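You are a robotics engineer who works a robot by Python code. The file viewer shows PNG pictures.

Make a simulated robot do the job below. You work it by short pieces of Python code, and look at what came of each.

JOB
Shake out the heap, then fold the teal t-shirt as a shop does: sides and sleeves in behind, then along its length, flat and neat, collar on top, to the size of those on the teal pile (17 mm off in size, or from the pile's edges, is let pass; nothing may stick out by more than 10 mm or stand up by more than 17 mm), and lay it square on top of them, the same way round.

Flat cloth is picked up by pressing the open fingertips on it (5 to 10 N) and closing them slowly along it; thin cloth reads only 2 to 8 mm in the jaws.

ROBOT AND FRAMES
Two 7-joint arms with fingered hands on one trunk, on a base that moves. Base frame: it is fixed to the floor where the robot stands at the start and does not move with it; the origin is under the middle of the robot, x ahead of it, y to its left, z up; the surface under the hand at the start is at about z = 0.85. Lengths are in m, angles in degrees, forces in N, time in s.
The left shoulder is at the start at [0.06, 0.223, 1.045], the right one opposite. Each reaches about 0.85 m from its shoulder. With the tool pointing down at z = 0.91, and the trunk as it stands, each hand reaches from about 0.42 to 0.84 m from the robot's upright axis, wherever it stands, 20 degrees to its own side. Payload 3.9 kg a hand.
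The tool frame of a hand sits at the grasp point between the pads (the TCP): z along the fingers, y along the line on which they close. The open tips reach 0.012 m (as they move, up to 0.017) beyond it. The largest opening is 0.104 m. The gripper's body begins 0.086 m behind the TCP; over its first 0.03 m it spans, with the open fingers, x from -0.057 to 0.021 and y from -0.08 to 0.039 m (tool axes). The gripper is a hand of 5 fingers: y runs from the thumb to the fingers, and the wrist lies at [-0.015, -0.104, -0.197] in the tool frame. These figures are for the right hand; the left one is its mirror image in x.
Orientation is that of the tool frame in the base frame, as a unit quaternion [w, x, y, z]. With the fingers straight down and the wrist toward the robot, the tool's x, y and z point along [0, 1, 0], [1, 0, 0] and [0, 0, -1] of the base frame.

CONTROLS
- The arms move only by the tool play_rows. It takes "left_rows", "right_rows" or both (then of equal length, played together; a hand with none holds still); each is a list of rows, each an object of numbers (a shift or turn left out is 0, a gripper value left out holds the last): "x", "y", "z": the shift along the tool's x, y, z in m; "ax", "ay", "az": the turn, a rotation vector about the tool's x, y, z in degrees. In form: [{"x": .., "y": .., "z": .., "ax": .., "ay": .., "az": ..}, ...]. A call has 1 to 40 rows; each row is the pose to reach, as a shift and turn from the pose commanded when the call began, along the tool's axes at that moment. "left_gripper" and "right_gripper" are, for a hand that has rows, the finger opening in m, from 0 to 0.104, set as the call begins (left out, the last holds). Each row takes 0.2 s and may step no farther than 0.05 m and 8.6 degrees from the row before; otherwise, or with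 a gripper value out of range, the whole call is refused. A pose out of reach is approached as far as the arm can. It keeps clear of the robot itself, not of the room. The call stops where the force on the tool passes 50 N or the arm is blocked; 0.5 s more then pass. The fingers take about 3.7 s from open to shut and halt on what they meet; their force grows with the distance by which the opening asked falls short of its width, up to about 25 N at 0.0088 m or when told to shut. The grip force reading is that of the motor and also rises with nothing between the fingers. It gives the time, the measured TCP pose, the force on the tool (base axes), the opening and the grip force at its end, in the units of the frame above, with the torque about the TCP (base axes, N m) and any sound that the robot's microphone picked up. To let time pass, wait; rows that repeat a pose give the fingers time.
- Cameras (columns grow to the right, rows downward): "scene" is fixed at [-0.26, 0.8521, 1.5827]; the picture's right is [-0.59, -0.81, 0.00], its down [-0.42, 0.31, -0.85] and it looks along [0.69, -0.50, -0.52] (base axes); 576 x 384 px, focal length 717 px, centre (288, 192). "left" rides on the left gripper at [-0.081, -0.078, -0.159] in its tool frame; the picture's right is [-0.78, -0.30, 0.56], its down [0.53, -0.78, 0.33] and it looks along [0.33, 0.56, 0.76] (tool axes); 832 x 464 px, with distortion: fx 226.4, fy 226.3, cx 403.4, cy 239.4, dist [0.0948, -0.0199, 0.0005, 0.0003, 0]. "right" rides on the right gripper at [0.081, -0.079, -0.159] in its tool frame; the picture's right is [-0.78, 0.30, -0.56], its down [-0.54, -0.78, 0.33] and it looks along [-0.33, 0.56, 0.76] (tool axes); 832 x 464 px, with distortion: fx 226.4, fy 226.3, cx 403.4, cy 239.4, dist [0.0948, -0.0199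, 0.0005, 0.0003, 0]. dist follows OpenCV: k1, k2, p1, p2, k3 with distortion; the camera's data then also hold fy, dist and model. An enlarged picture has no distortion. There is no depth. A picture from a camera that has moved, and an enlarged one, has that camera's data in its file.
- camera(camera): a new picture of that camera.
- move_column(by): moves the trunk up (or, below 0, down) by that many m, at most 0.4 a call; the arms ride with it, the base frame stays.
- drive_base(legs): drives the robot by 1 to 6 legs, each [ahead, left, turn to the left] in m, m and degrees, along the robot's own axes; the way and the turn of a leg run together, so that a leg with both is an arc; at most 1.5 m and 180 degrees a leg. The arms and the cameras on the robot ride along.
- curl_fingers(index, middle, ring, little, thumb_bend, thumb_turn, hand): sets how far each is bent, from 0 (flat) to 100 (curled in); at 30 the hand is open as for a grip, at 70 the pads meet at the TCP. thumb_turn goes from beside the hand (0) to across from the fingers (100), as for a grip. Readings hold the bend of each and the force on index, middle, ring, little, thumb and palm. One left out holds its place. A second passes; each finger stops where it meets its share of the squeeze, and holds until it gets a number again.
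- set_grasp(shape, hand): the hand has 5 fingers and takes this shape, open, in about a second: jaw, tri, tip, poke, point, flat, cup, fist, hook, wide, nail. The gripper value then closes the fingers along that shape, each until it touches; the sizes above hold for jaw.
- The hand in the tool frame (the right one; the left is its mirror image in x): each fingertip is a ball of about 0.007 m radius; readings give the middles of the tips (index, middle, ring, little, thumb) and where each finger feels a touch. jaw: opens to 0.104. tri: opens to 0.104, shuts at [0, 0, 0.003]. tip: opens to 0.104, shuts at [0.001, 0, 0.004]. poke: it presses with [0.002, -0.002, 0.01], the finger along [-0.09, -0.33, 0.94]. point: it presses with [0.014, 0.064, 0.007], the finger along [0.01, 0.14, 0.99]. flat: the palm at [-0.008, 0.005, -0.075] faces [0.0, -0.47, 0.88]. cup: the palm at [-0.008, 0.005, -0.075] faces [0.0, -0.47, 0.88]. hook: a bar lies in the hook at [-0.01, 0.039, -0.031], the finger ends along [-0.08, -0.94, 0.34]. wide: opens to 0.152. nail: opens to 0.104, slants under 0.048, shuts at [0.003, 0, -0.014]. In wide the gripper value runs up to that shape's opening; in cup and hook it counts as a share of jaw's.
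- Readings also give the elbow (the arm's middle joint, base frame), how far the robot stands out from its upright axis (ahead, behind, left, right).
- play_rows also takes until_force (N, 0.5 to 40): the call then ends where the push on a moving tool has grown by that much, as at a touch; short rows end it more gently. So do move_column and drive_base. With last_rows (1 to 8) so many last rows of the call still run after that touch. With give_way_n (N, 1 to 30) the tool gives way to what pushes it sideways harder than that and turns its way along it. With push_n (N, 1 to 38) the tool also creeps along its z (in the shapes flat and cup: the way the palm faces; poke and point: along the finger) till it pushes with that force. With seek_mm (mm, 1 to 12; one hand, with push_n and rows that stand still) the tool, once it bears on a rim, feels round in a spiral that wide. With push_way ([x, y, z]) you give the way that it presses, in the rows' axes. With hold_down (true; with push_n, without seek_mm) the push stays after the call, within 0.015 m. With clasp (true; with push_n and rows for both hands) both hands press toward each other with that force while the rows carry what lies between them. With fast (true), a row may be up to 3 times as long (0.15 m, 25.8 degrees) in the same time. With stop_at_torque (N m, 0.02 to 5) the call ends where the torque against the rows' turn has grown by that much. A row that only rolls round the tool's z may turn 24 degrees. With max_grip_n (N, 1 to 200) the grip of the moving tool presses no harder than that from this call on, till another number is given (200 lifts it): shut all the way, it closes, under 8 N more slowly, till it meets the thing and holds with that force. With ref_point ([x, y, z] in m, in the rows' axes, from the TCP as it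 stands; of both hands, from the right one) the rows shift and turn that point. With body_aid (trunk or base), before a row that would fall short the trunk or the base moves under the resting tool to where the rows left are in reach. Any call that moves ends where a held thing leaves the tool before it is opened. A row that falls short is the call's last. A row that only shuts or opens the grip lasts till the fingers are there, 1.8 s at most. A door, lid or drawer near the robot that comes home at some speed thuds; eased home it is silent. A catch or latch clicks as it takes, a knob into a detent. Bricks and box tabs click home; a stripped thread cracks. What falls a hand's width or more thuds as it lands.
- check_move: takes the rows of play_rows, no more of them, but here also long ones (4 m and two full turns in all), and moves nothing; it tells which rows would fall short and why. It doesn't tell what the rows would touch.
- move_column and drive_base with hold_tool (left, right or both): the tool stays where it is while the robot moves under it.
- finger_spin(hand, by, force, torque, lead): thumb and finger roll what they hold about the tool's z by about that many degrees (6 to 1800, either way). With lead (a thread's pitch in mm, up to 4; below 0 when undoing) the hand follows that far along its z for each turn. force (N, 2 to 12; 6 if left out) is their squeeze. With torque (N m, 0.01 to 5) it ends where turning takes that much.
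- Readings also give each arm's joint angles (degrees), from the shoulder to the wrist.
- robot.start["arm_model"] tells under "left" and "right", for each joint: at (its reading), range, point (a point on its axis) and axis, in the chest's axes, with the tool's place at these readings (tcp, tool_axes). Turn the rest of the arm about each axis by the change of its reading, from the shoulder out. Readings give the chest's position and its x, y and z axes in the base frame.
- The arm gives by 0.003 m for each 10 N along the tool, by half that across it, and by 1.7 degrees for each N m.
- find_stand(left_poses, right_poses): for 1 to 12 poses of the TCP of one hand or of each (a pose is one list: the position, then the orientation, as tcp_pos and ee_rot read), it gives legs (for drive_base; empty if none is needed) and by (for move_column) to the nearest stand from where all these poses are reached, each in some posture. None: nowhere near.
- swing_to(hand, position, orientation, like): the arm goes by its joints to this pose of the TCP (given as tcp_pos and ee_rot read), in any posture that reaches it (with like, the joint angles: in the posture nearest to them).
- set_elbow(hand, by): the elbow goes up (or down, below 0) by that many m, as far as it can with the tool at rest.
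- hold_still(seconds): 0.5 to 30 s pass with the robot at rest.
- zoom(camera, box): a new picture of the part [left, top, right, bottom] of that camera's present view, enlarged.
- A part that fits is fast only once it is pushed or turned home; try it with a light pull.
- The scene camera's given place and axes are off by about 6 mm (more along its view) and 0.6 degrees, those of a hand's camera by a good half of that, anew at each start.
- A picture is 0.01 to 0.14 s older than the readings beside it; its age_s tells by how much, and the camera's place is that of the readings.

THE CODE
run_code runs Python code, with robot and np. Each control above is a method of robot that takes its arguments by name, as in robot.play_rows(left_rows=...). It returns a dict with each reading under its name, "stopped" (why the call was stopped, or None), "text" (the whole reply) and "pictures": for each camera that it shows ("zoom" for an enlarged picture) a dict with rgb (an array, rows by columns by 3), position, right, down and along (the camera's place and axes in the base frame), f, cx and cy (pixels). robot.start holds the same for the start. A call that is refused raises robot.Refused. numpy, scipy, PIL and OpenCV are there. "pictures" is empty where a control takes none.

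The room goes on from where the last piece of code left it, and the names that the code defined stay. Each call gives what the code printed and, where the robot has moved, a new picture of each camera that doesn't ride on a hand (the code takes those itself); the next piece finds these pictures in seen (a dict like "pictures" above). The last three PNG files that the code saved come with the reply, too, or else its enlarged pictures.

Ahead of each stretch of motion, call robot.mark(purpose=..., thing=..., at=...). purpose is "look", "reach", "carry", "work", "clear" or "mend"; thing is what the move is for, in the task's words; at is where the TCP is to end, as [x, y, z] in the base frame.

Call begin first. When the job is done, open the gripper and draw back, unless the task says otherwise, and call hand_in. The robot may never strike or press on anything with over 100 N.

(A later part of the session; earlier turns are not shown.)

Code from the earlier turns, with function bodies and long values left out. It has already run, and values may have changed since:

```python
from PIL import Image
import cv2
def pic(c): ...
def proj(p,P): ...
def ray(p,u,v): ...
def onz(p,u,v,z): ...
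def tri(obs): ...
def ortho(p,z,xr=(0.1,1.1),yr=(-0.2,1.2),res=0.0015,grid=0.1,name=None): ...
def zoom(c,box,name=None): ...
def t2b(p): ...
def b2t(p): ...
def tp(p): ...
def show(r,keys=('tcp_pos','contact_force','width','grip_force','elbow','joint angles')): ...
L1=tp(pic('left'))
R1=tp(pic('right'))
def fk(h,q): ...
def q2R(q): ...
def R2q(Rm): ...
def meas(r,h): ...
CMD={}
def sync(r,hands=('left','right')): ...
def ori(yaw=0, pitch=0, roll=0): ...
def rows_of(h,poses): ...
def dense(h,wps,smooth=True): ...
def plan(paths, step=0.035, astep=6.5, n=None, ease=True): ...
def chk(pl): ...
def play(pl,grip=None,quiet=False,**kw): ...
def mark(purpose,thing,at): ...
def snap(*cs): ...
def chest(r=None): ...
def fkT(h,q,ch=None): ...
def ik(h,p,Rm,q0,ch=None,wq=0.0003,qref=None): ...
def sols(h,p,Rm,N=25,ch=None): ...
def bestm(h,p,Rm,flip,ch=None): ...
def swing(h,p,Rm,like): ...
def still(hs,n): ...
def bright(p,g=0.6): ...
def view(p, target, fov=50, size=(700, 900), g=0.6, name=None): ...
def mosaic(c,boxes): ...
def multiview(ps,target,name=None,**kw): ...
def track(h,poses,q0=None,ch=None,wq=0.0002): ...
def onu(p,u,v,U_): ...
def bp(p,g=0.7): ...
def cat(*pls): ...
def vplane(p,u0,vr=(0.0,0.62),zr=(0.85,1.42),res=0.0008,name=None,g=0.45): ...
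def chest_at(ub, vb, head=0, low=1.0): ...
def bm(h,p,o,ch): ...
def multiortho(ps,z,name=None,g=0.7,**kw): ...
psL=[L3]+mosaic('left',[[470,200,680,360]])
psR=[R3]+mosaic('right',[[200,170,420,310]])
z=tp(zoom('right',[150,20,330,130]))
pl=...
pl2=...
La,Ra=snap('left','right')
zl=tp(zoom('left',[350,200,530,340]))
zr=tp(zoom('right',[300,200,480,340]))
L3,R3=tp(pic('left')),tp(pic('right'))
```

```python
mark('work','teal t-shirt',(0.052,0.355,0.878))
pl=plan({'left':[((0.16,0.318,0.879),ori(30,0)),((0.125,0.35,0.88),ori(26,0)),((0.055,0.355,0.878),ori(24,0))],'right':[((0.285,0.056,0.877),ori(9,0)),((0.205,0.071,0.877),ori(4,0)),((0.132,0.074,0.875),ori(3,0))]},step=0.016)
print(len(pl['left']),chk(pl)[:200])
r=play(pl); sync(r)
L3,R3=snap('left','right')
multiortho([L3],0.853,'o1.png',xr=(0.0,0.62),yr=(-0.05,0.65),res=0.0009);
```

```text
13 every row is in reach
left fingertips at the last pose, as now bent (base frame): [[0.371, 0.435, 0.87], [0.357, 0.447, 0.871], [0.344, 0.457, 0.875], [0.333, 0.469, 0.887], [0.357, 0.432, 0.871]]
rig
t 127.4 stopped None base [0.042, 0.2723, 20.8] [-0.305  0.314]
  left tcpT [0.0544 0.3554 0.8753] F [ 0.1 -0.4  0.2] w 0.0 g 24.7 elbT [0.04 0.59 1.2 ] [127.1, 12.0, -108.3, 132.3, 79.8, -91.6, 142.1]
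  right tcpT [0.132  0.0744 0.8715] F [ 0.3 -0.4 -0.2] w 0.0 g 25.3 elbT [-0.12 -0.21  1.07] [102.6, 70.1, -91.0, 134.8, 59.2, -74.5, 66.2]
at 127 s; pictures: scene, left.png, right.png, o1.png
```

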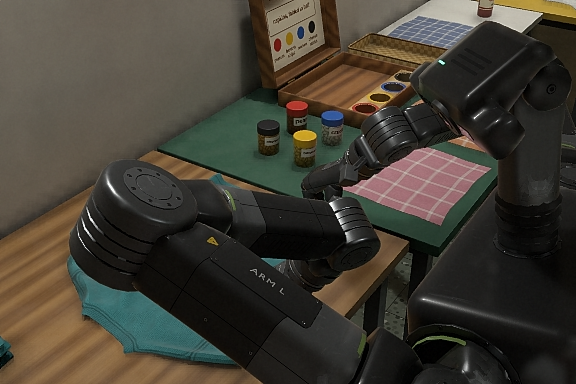

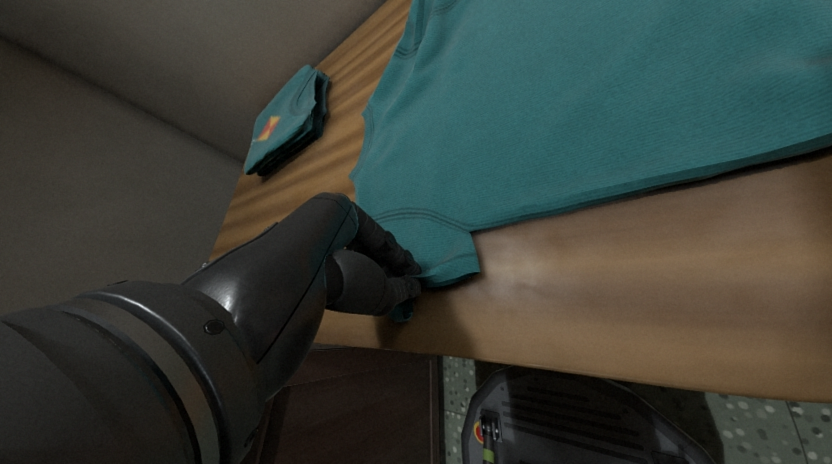

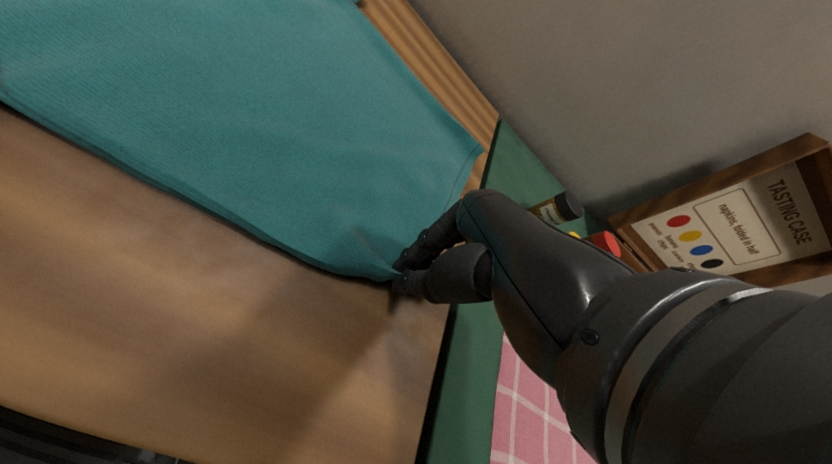

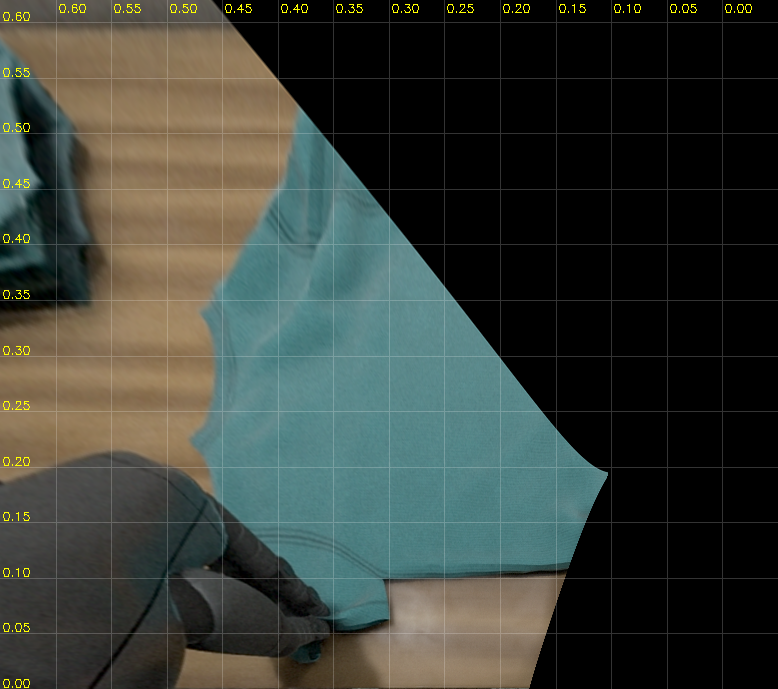

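```python
psL=[L3]+mosaic('left',[[330,0,560,200]]); psR=[R3]+mosaic('right',[[280,0,520,220]])
multiortho(psR,0.853,'o2.png',xr=(0.0,0.62),yr=(-0.05,0.65),res=0.0009);
multiortho(psL,0.853,'o1.png',xr=(0.0,0.62),yr=(-0.05,0.65),res=0.0009);
Image.fromarray(bright(psL[1],0.6)).save('z1.png')
```

```text
at 127 s; pictures: o2.png, o1.png, z1.png
```

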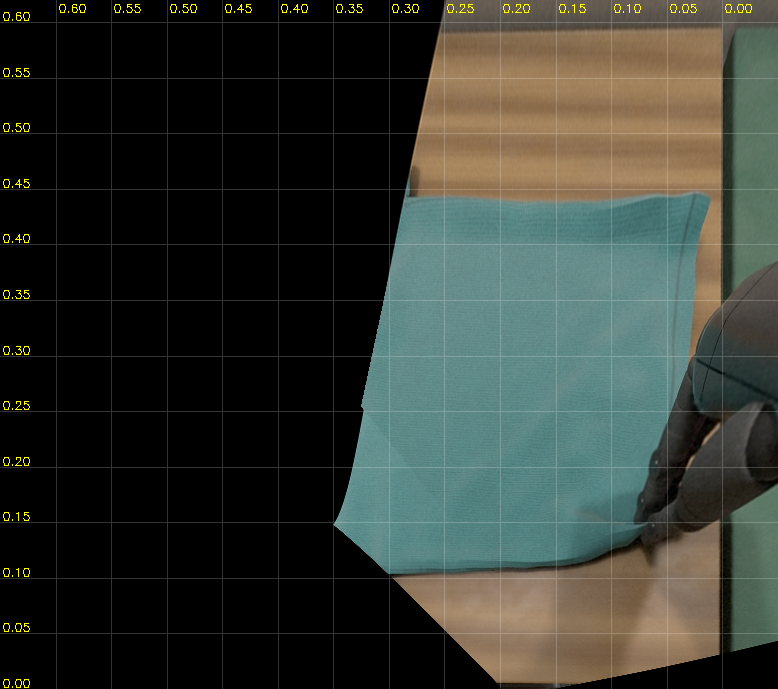

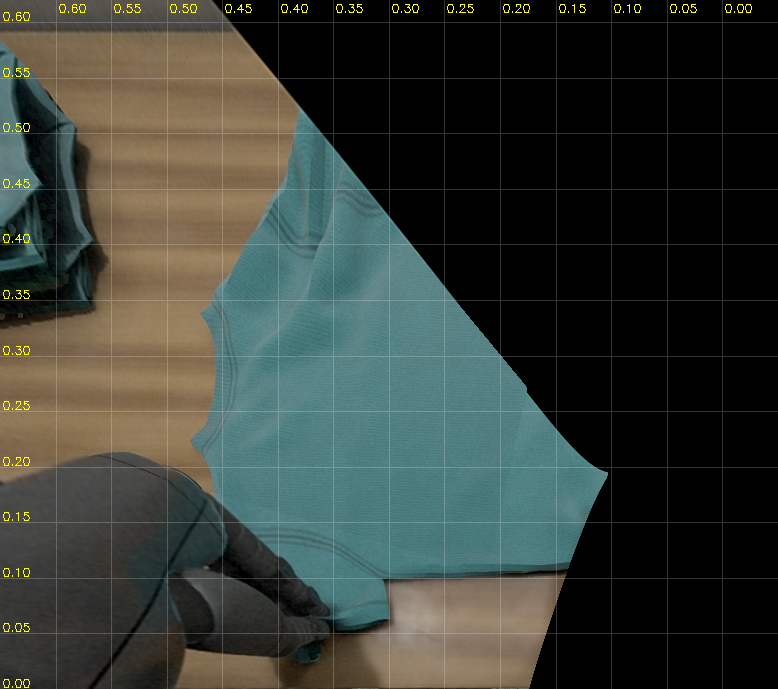

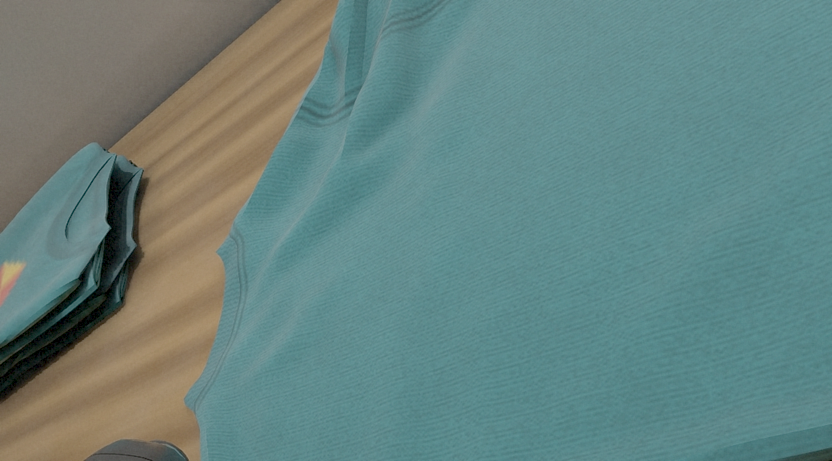

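```python
def arc(p0,p1,hgt,o0,o1,n,pw=1.0):
    p0=np.array(p0,float);p1=np.array(p1,float); out=[]
    for i in range(1,n+1):
        t=i/n; t=t*t*(3-2*t)*0.6+t*0.4
        s=0.5*(1-np.cos(np.pi*t))*0.6+0.4*t
        p=p0+(p1-p0)*s; p[2]+=hgt*np.sin(np.pi*t)**pw
        out.append((p,ori(*(np.array(o0,float)+(np.array(o1,float)-np.array(o0,float))*s))))
    return out
mark('work','near side and sleeve of the teal t-shirt',(0.295,0.355,0.885))
pl={'left':arc(CMD['left'][0],(0.292,0.355,0.888),0.085,(24,0,0),(-26,0,0),16),'right':arc(CMD['right'][0],(0.212,0.073,0.880),0.028,(3,0,0),(0,0,0),16)}
print(chk(pl)[:200])
r=play(pl); sync(r)
L3,R3=snap('left','right')
```

```text
every row is in reach
left fingertips at the last pose, as now bent (base frame): [[0.589, 0.513, 0.884], [0.59, 0.531, 0.885], [0.588, 0.547, 0.889], [0.591, 0.563, 0.901], [0.578, 0.521, 0.885]]
rig
t 131.2 stopped None base [0.042, 0.2723, 20.8] [-0.305  0.314]
  left tcpT [0.2925 0.354  0.8888] F [-0.4 -0.2  0.3] w 0.0 g 25.0 elbT [0.04 0.67 1.13] [114.5, 26.5, -106.4, 91.2, 77.4, -52.0, 46.3]
  right tcpT [0.2119 0.0731 0.8798] F [ 0.3 -0.   0. ] w 0.0 g 25.3 elbT [-0.07 -0.19  1.07] [103.4, 61.3, -91.0, 118.6, 60.9, -72.2, 61.8]
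at 131 s; pictures: scene, left.png, right.png
```

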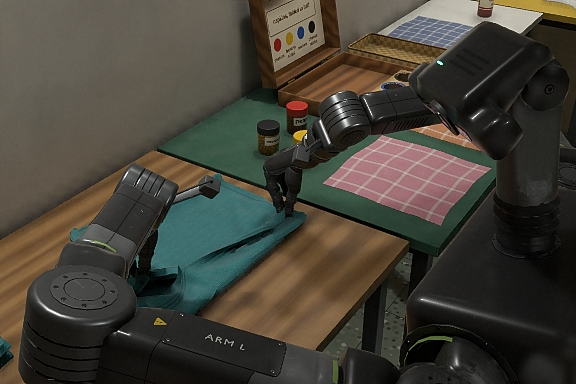

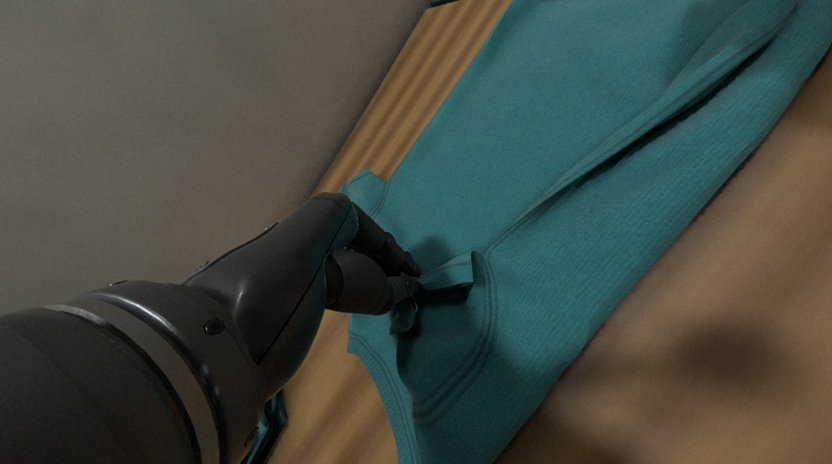

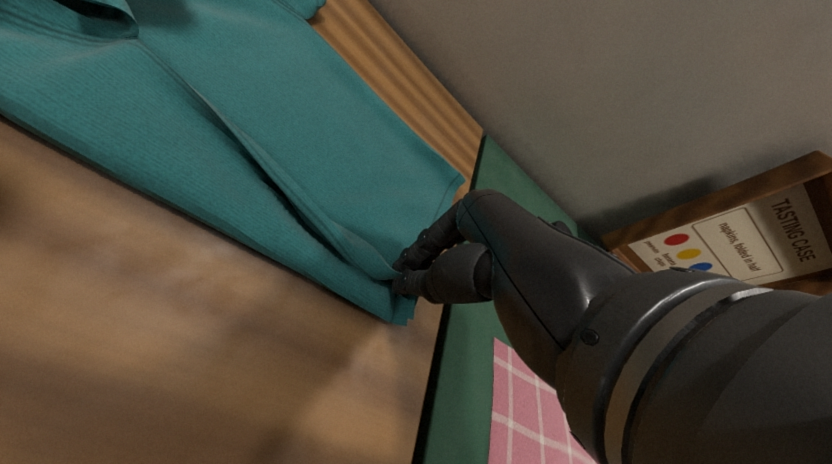

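```python
XR,YR=(0.1,0.56),(-0.03,0.56)
multiortho([L3],0.858,'o1.png',xr=XR,yr=YR,res=0.0007,grid=0.02);
multiortho([R3],0.858,'o2.png',xr=XR,yr=YR,res=0.0007,grid=0.02);
z=tp(zoom('right',[260,180,460,340])); Image.fromarray(bright(z,0.6)).save('z1.png')
```

```text
at 131 s; pictures: o1.png, o2.png, z1.png
```

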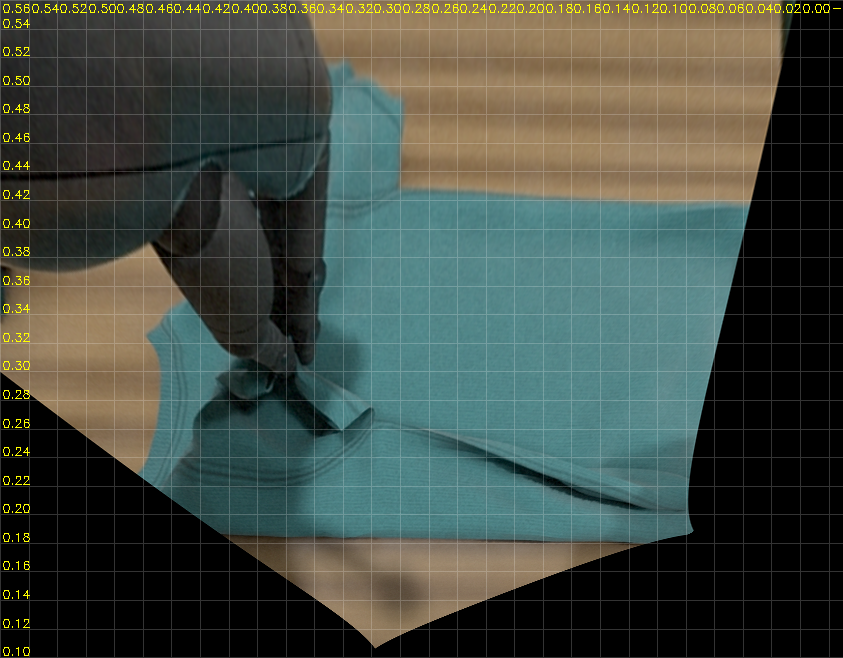

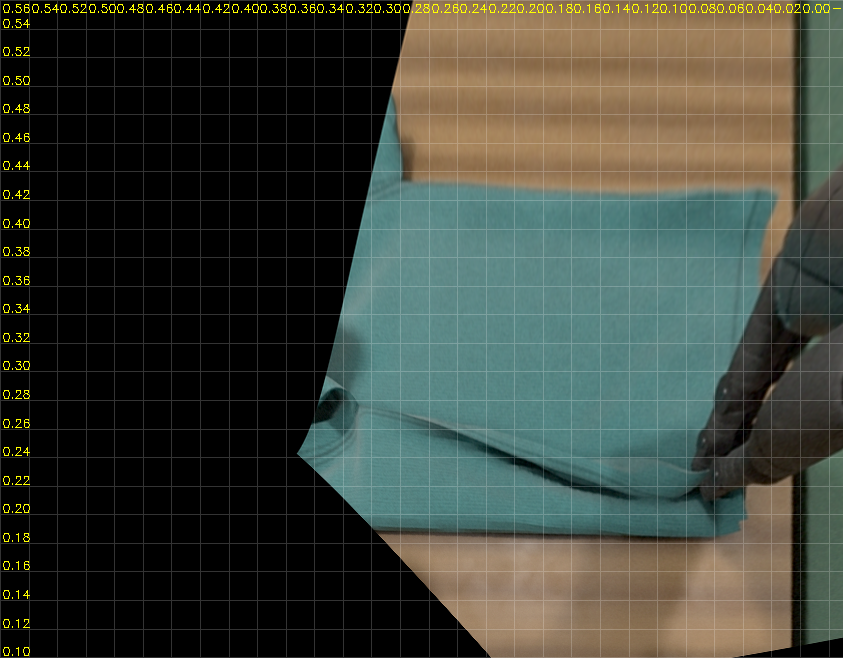

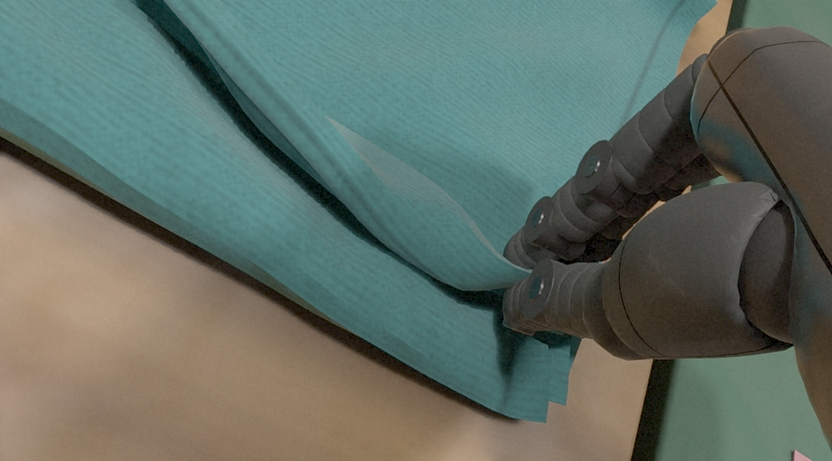

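```python
pl=plan({'left':[((0.305,0.354,0.874),ori(-30,0))],'right':[((0.214,0.072,0.873),ori(0,0))]},n=3,ease=False)
r=play(pl)
mark('clear','teal t-shirt',(0.32,0.346,0.874))
pl=plan({'left':[((0.318,0.347,0.874),ori(-30,0))],'right':[((0.229,0.072,0.873),ori(0,0))]},n=6,ease=False)
r=play(pl,grip={'left':0.032,'right':0.032}); sync(r)
L3,R3=snap('left','right')
```

```text
t 132.5 stopped None base [0.042, 0.2723, 20.8] [-0.305  0.314]
  left tcpT [0.3047 0.3537 0.8741] F [-0.3 -0.3  0.2] w 0.0 g 25.2 elbT [0.05 0.67 1.12] [111.7, 26.1, -105.8, 87.5, 79.1, -49.1, 39.3]
  right tcpT [0.2137 0.0722 0.8741] F [0.4 0.1 0.3] w 0.0 g 25.4 elbT [-0.07 -0.19  1.07] [102.7, 61.1, -91.2, 118.3, 60.1, -71.8, 62.4]
t 134.1 stopped None base [0.042, 0.2723, 20.8] [-0.305  0.314]
  left tcpT [0.318  0.3466 0.8738] F [ 0.  -0.2  0.2] w 0.0336 g 0.0 elbT [0.05 0.65 1.12] [110.8, 23.9, -105.1, 83.4, 80.4, -49.1, 36.9]
  right tcpT [0.2287 0.0721 0.8731] F [0.2 0.  0.3] w 0.033 g 0.1 elbT [-0.07 -0.18  1.07] [102.1, 59.8, -90.9, 115.2, 60.1, -70.6, 61.2]
at 134 s; pictures: scene, left.png, right.png
```

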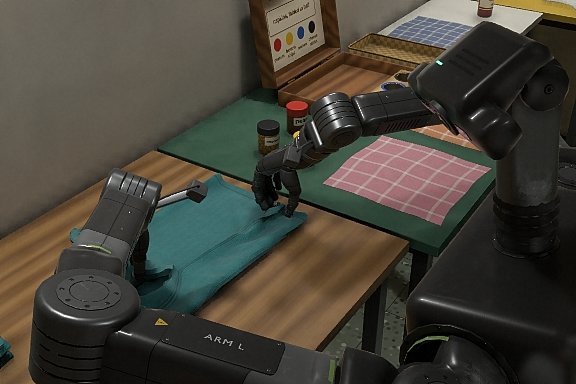

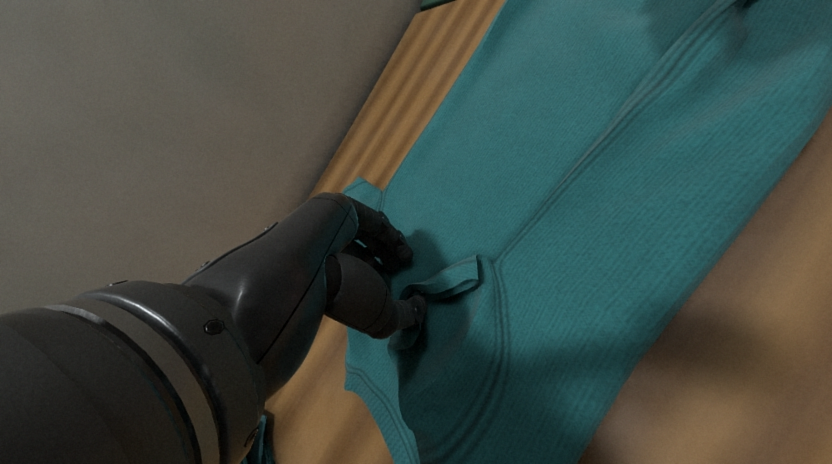

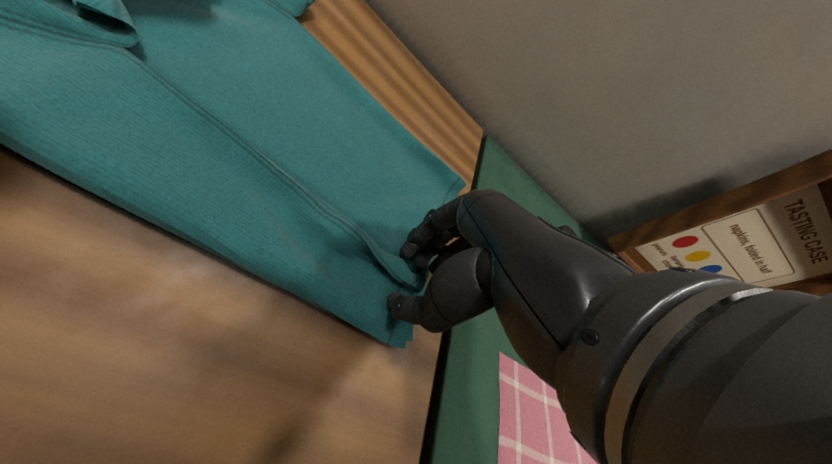

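```python
mark('work','near sleeve of the teal t-shirt',(0.365,0.318,0.874))
pl1=plan({'left':[((0.362,0.320,0.873),ori(-30,0))],'right':[((0.268,0.071,0.875),ori(0,0))]},n=5,ease=False)
r=play(pl1)
mark('reach','far sleeve and side of the teal t-shirt',(0.39,0.36,1.0))
pl=plan({'left':[((0.38,0.315,0.90),ori(-30,0)),((0.385,0.40,1.0),ori(-25,0))],'right':[((0.29,0.068,0.90),ori(0,0)),((0.36,0.04,1.0),ori(0,0))]},step=0.03)
r=play(pl); sync(r)
L3,R3=snap('left','right')
multiortho([L3],0.855,'o1.png',xr=(0.1,0.6),yr=YR,res=0.0007,grid=0.05);
```

```text
t 135.6 stopped None base [0.042, 0.2723, 20.8] [-0.305  0.314]
  left tcpT [0.3609 0.3196 0.8731] F [-0.  -0.3  0.3] w 0.0336 g 0.1 elbT [0.07 0.6  1.1 ] [107.7, 15.0, -102.3, 66.9, 86.0, -50.2, 26.4]
  right tcpT [0.2676 0.071  0.8754] F [ 0.6  0.1 -0.4] w 0.033 g 0.1 elbT [-0.05 -0.16  1.07] [103.5, 55.0, -92.3, 105.9, 62.6, -68.4, 56.8]
t 138.1 stopped None base [0.042, 0.2723, 20.8] [-0.305  0.314]
  left tcpT [0.3845 0.4001 1.0008] F [-0.  -0.6  0.4] w 0.0336 g 0.1 elbT [0.05 0.63 1.15] [117.1, 20.1, -96.8, 59.6, 95.0, -62.3, 15.8]
  right tcpT [0.3597 0.0401 1.0009] F [ 0.1 -0.5 -0.7] w 0.0327 g 0.1 elbT [-0.   -0.12  1.12] [113.4, 42.8, -87.3, 74.4, 77.0, -73.5, 33.3]
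at 138 s; pictures: scene, left.png, right.png, o1.png
```

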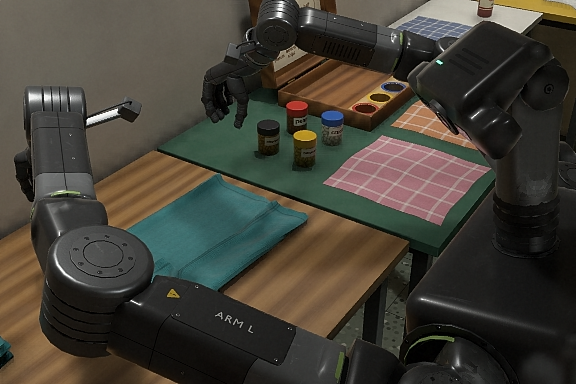

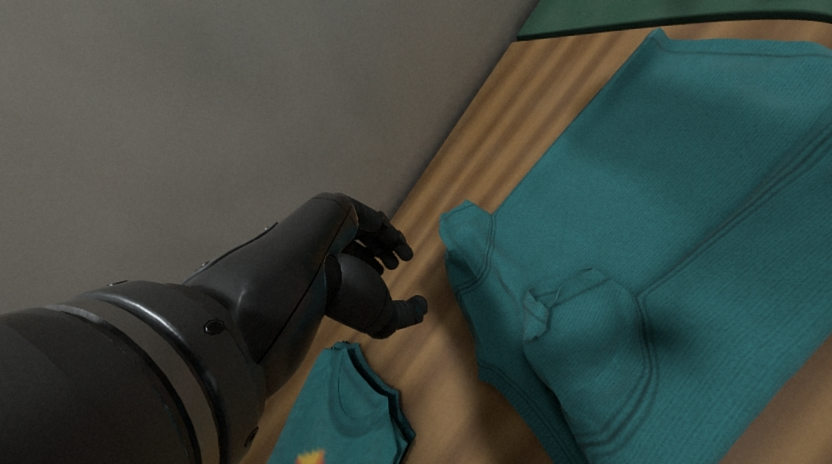

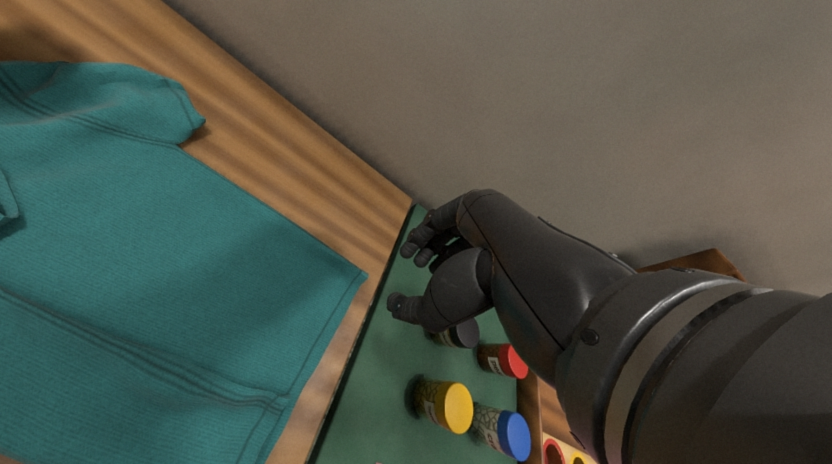

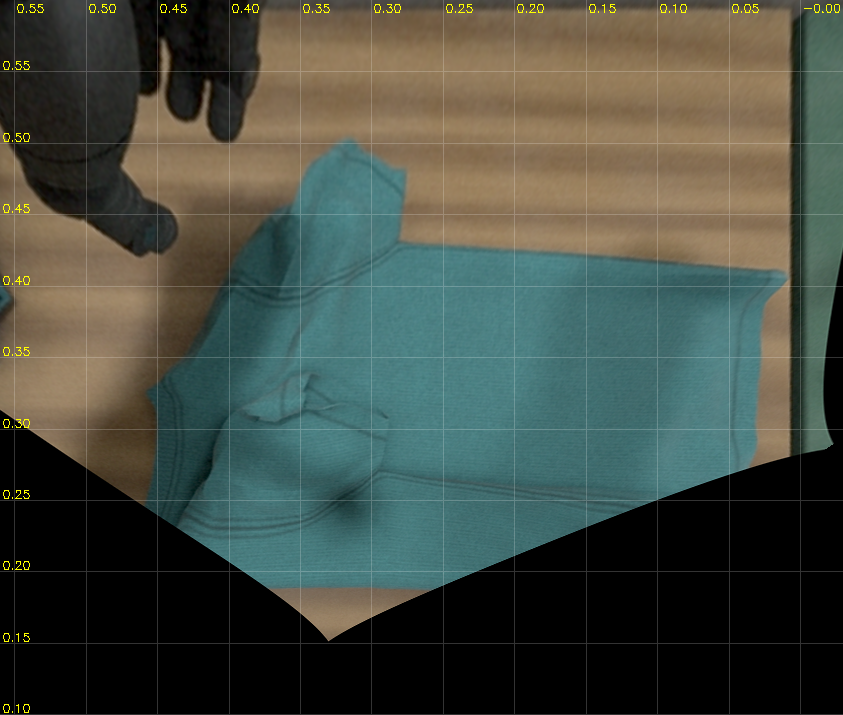

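```python
zA=tp(zoom('left',[490,245,660,400])); Image.fromarray(bright(zA,0.55)).save('z1.png')
zB=tp(zoom('left',[410,185,540,330])); Image.fromarray(bright(zB,0.5)).save('z2.png')
zC=tp(zoom('right',[30,40,230,165])); Image.fromarray(bright(zC,0.6)).save('z3.png')
```

```text
at 138 s; pictures: z1.png, z2.png, z3.png
```

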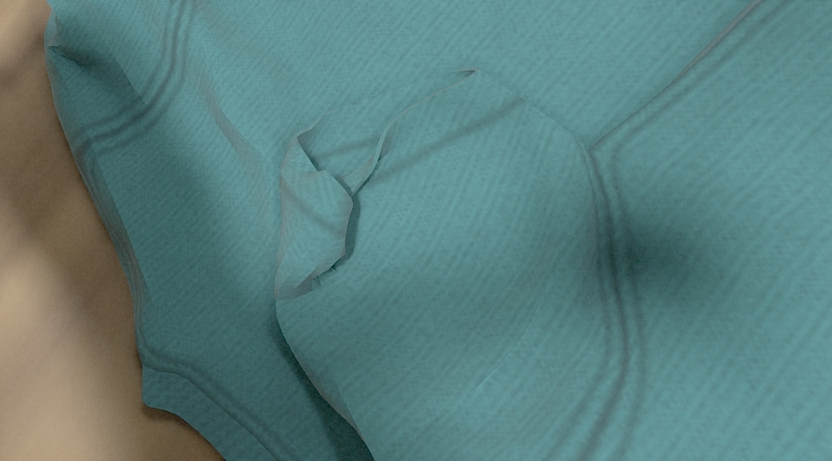

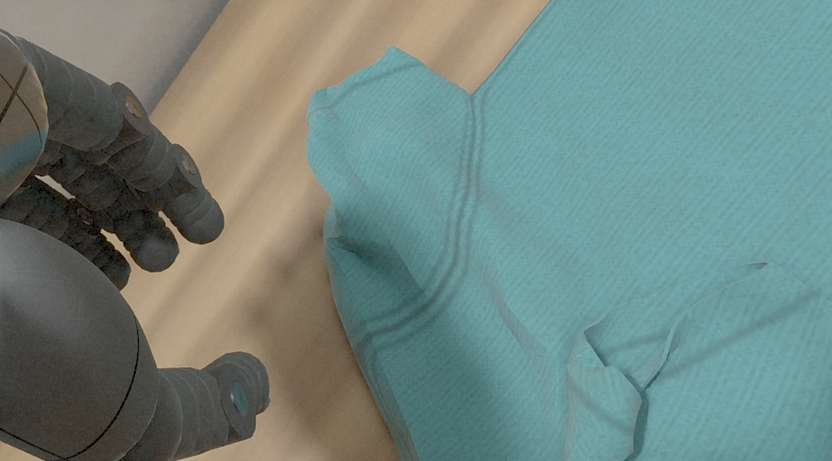

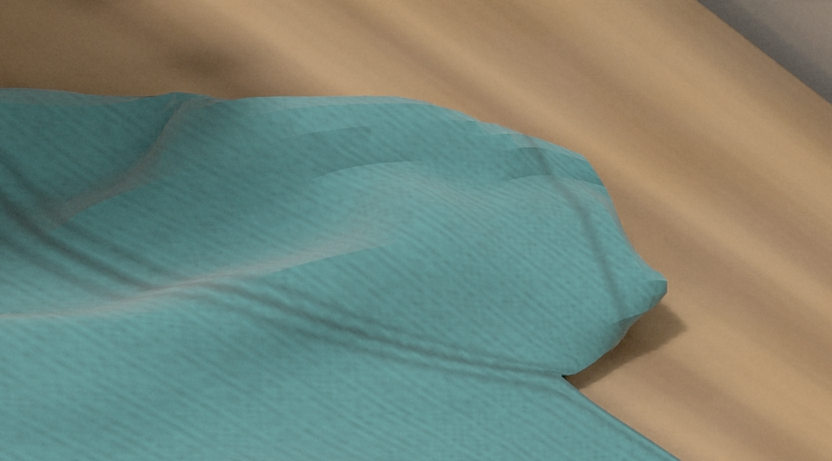

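```python
mark('work','near sleeve of the teal t-shirt',(0.275,0.335,0.875))
pl=plan({'left':[((0.29,0.36,0.93),ori(5,0))]},step=0.03)
r=play(pl); sync(r)
L4,=snap('left')
def boxof(c_pic,P,pad=8):
    uv=proj(c_pic,np.array(P,float)); lo=np.nanmin(uv,0)-pad; hi=np.nanmax(uv,0)+pad
    H,Wd=c_pic['rgb'].shape[:2]
    return [int(max(lo[0],0)),int(max(lo[1],0)),int(min(hi[0],Wd)),int(min(hi[1],H))]
def rect(u0,u1,v0,v1,z): return [(u0,v0,z),(u0,v1,z),(u1,v0,z),(u1,v1,z)]
zA2=tp(zoom('left',boxof(L4,rect(0.24,0.36,0.28,0.42,0.86)))); Image.fromarray(bright(zA2,0.55)).save('z1.png')
from scipy.ndimage import uniform_filter, gaussian_filter, median_filter
def gray_ortho(ps,z,xr,yr,res):
    out=None
    for p in ps:
        im=ortho(p,z,xr=xr,yr=yr,res=res,grid=0).astype(np.float32).sum(-1)
        if out is None: out=im
        else:
            m=cv2.erode((im>0).astype(np.uint8),np.ones((5,5)))>0; out[m]=im[m]
    return out
def sweep(A,B,xr,yr,zs=np.arange(0.845,0.895,0.001),res=0.0004,win=17):
    sc=[]
    for z in zs:
        a=gray_ortho(A,z,xr,yr,res); b=gray_ortho(B,z,xr,yr,res); ok=uniform_filter(((a>0)&(b>0)).astype(np.float32),win+12)>0.99
        a=np.log(a+10);b=np.log(b+10)
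        a=gaussian_filter(a,0.8)-gaussian_filter(a,5); b=gaussian_filter(b,0.8)-gaussian_filter(b,5)
        n=gaussian_filter(a*b,win/2.5)/np.sqrt(gaussian_filter(a*a,win/2.5)*gaussian_filter(b*b,win/2.5)+1e-12); sc.append(np.where(ok,n,0))
    sc=np.array(sc); return zs[sc.argmax(0)],sc.max(0)
def hshow(H,C,xr,yr,res,name,z0=0.85,z1=0.885,thr=0.45):
    im=cv2.applyColorMap(np.clip((H-z0)/(z1-z0)*255,0,255).astype(np.uint8),cv2.COLORMAP_TURBO)[...,::-1].copy(); im[C<thr]=0
    st=int(0.02/res)
    for i in range(st//2,H.shape[0],st):
        for j in range(st//2,H.shape[1],st):
            w=(slice(max(i-6,0),i+6),slice(max(j-6,0),j+6)); m=C[w]>thr
            if m.mean()>0.4: cv2.putText(im,f'{(np.median(H[w][m])-0.851)*1000:.0f}',(j-8,i+4),0,0.42,(255,255,255),1)
    Image.fromarray(im).save(name)
xr,yr=(0.22,0.38),(0.26,0.44)
H,C=sweep([L3,zA],[L4,zA2],xr,yr,res=0.0003); hshow(H,C,xr,yr,0.0003,'h1.png')
multiortho([L3,zA],0.862,'o1.png',xr=xr,yr=yr,res=0.0003,grid=0.02);
```

```text
t 139.8 stopped None base [0.042, 0.2723, 20.8] [-0.305  0.314]
  left tcpT [0.2899 0.3593 0.9292] F [-0.1 -0.3  0.5] w 0.0336 g 0.2 elbT [0.04 0.63 1.18] [122.9, 19.7, -109.4, 91.4, 74.9, -69.7, 81.0]
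  right tcpT [0.36   0.0399 1.0005] F [0.5 0.2 0. ] w 0.0327 g 0.0 elbT [-0.   -0.11  1.12] [113.6, 42.7, -87.2, 74.3, 77.1, -73.8, 33.3]
at 140 s; pictures: scene, z1.png, h1.png, o1.png
```

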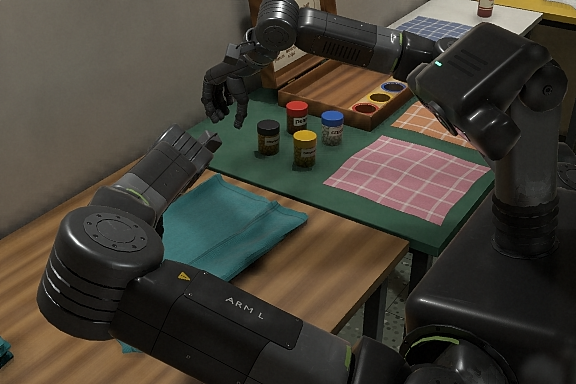

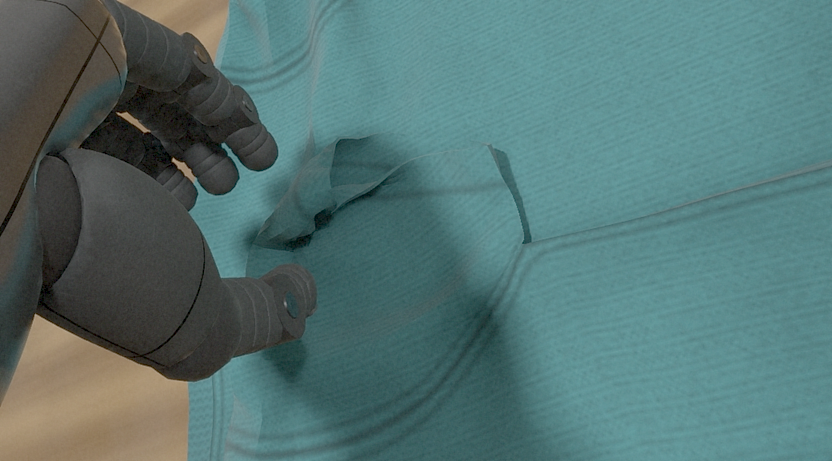

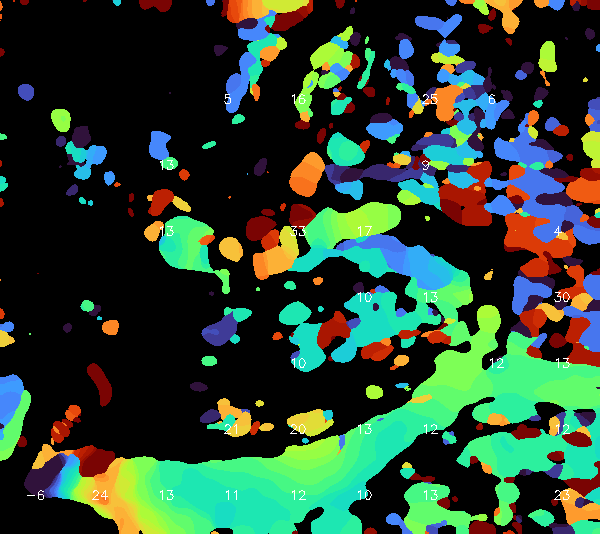

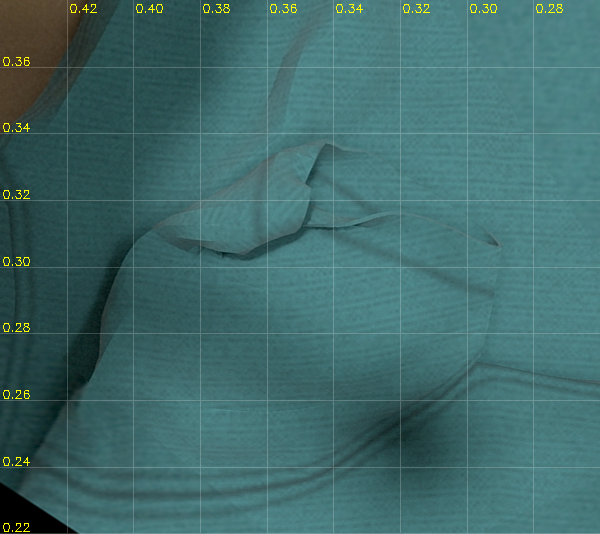

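```python
pl=plan({'left':[((0.263,0.342,0.89),ori(20,0)),((0.265,0.343,0.872),ori(20,0)),((0.345,0.372,0.871),ori(20,0)),((0.375,0.383,0.885),ori(15,0)),((0.40,0.39,0.95),ori(-10,0))]},step=0.016)
print(len(pl['left']),chk(pl)[:100])
r=play(pl); sync(r)
L5,=snap('left')
z=tp(zoom('left',boxof(L5,rect(0.24,0.40,0.27,0.44,0.86)))); Image.fromarray(bright(z,0.55)).save('z1.png')
multiortho([L5,z],0.860,'o1.png',xr=(0.15,0.55),yr=(0.2,0.52),res=0.0005,grid=0.02);
```

```text
19 every row is in reach
left fingertips at the last pose, as now bent (base frame): [[0.698, 0.591, 0.
t 144.6 stopped None base [0.042, 0.2723, 20.8] [-0.305  0.314]
  left tcpT [0.4002 0.3906 0.9502] F [-0.1 -0.4  0.4] w 0.0336 g 0.1 elbT [0.06 0.61 1.14] [115.0, 16.3, -102.8, 59.9, 85.6, -60.1, 38.0]
  right tcpT [0.3601 0.04   1.0005] F [ 0.6 -0.1 -0.1] w 0.0327 g 0.0 elbT [-0.   -0.12  1.12] [113.5, 42.7, -87.3, 74.4, 77.0, -73.6, 33.3]
at 145 s; pictures: scene, left.png, z1.png, o1.png
```

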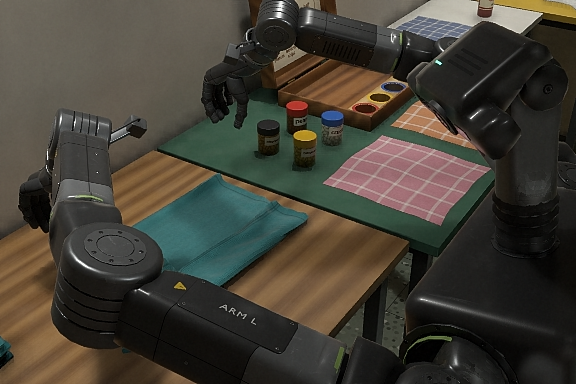

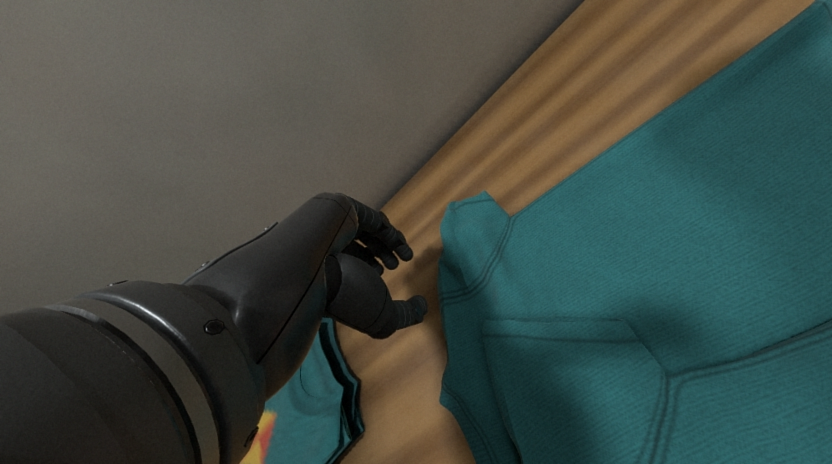

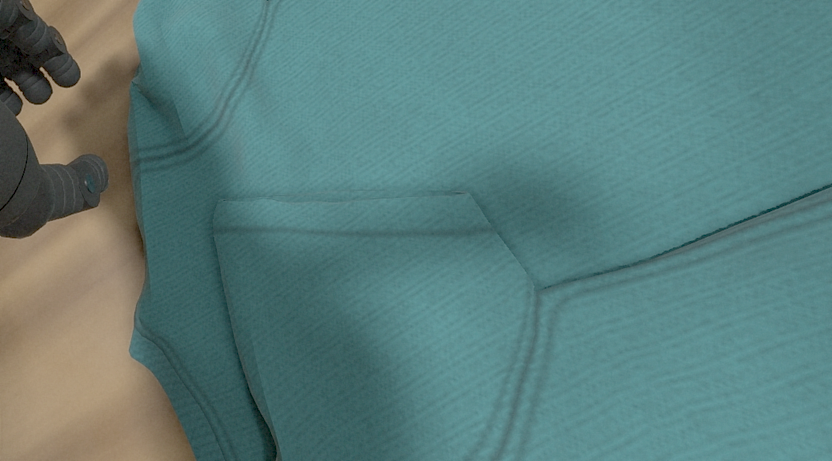

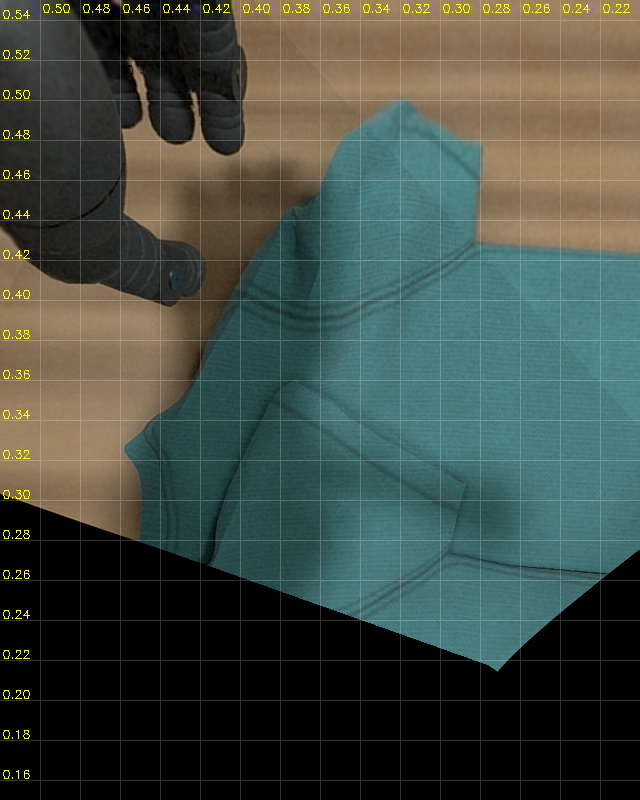

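```python
print('legs',onz(L1,668,254,0),onz(L1,706,253,0),onz(R1,298,331,0),onz(R1,306,352,0))
for h in (0.15,0.25):
    print(h,'L1',[(onz(L1,*uv,h)[:2]-np.array([-0.434,0.119])).round(2) for uv in [(830,293),(760,297),(700,315),(672,335),(664,370),(680,415),(715,460)]])
    print(h,'R1',[(onz(R1,*uv,h)[:2]-np.array([-0.434,0.119])).round(2) for uv in [(80,460),(130,412),(185,390),(230,381),(270,393),(290,420),(296,460)]])
R5=tp(pic('right')); 
multiortho([R5],0.856,'o1.png',xr=(0.15,0.55),yr=(-0.02,0.42),res=0.0005,grid=0.02);
for ub,vb in [(-0.26,0.26),(-0.26,0.30),(-0.25,0.28)]:
    ch=chest_at(ub,vb,0,0.92)
    print(ub,vb,bm('left',(0.484,0.315,0.863),(-30,0),ch),bm('right',(0.41,0.05,0.863),(0,0),ch))
    print('    ',bm('left',(0.24,0.32,0.875),(25,0),ch),bm('right',(0.31,0.05,0.87),(0,0),ch))
```

```text
legs [0.037  0.0414 0.    ] [-0.0055 -0.0345  0.    ] [0.0477 0.0354 0.    ] [-0.0155 -0.0437  0.    ]
0.15 L1 [array([ 0.22, -0.2 ]), array([ 0.26, -0.09]), array([0.27, 0.04]), array([0.24, 0.13]), array([0.17, 0.21]), array([0.07, 0.26]), array([-0.03,  0.26])]
0.15 R1 [array([0.04, 0.25]), array([0.15, 0.23]), array([0.22, 0.15]), array([0.26, 0.05]), array([ 0.26, -0.08]), array([ 0.21, -0.19]), array([ 0.12, -0.27])]
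0.25 L1 [array([ 0.23, -0.15]), array([ 0.27, -0.05]), array([0.27, 0.07]), array([0.24, 0.15]), array([0.18, 0.23]), array([0.09, 0.27]), array([-0.  ,  0.27])]
0.25 R1 [array([0.07, 0.24]), array([0.17, 0.22]), array([0.23, 0.15]), array([0.27, 0.06]), array([ 0.27, -0.06]), array([ 0.23, -0.16]), array([ 0.14, -0.23])]
-0.26 0.26 (30, array([ 96.,   7., -78.,  35.,  80., -57.,  -3.])) (52, array([102.,  38., -92.,  80.,  65., -63.,  49.]))
     (15, array([ 106.,   23.,  -94.,  111.,   61., -100.,  110.])) (37, array([ 94.,  50., -81., 107.,  57., -76.,  59.]))
-0.26 0.3 (23, array([ 97.,   0., -77.,  29.,  79., -57.,  -3.])) (54, array([101.,  42., -92.,  79.,  67., -61.,  44.]))
     (15, array([ 107.,   16.,  -95.,  106.,   62., -100.,  112.])) (38, array([104.,  56., -93., 106.,  62., -67.,  57.]))
-0.25 0.28 (30, array([ 96.,   7., -80.,  40.,  79., -57.,   2.])) (53, array([102.,  42., -93.,  83.,  65., -62.,  48.]))
     (14, array([ 107.,   20.,  -95.,  110.,   62., -101.,  113.])) (35, array([ 94.,  54., -81., 109.,  58., -74.,  57.]))
at 145 s; pictures: o1.png
```

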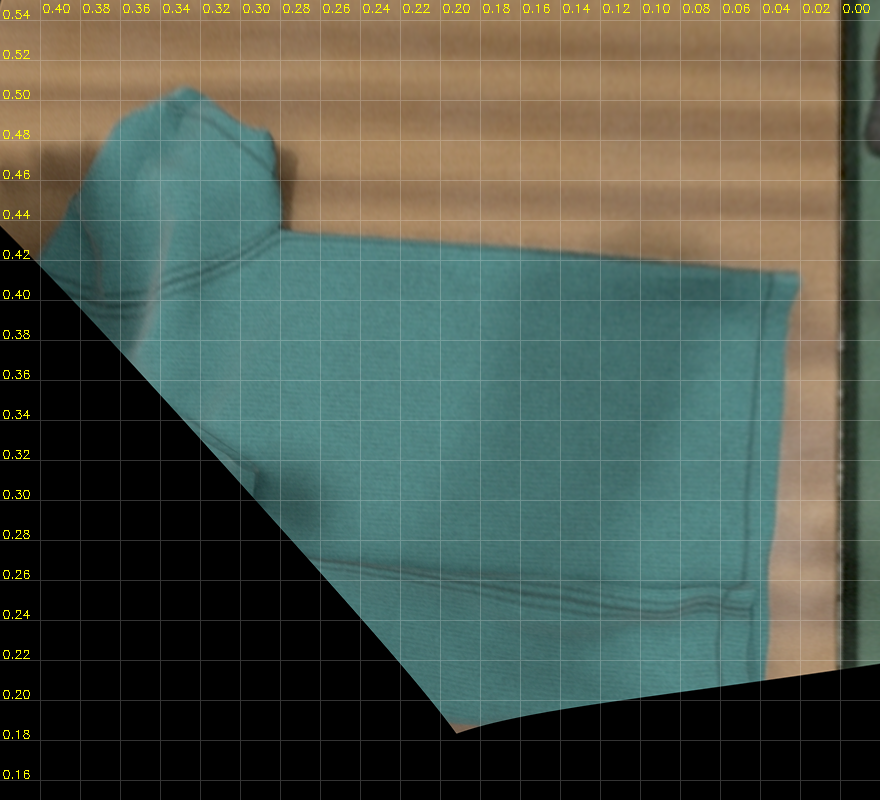

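```python
mark('reach','far sleeve and side of the teal t-shirt',(0.484,0.315,0.90))
r=robot.drive_base(legs=[[0.05,-0.035,0]]); show(r); sync(r)
pl=plan({'left':[((0.483,0.316,0.905),ori(-30,0))],'right':[((0.405,0.048,0.90),ori(-3,0))]},step=0.03)
print(chk(pl)[:200])
r=play(pl,grip={'right':0.023}); sync(r)
L3,R3=snap('left','right')
multiortho([L3],0.862,'o1.png',xr=(0.34,0.54),yr=(0.22,0.44),res=0.0004,grid=0.02);
multiortho([R3],0.856,'o2.png',xr=(0.28,0.48),yr=(0.0,0.3),res=0.0004,grid=0.02);
```

```text
t 146.2 stopped None base [0.0994, 0.2571, 20.7] [-0.256  0.28 ]
  left tcpT [0.4478 0.3565 0.951 ] F [0.  0.  0.3] w 0.0336 g 0.1 elbT [0.11 0.58 1.14] [115.1, 16.5, -102.8, 60.4, 85.5, -60.1, 38.3]
  right tcpT [0.4084 0.006  1.0009] F [-0.1 -0.2  0.1] w 0.0327 g 0.1 elbT [ 0.04 -0.15  1.12] [113.5, 43.0, -87.3, 74.9, 76.7, -73.5, 33.6]
every row is in reach
left fingertips at the last pose, as now bent (base frame): [[0.8, 0.543, 0.901], [0.803, 0.559, 0.901], [0.806, 0.575, 0.904], [0.811, 0.591, 0.917], [0.755, 0.556, 0.902]]
righ
t 147.9 stopped None base [0.0993, 0.257, 20.7] [-0.256  0.28 ]
  left tcpT [0.4834 0.3159 0.9044] F [ 0.  -0.2  0.4] w 0.0336 g 0.1 elbT [0.13 0.51 1.09] [104.5, 5.3, -93.2, 35.2, 95.5, -55.9, -0.3]
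  right tcpT [0.4051 0.0481 0.8992] F [0.3 0.1 0.1] w 0.0231 g 0.1 elbT [ 0.06 -0.14  1.08] [104.7, 41.7, -91.4, 82.8, 66.8, -67.0, 49.1]
at 148 s; pictures: scene, right.png, o1.png, o2.png
```

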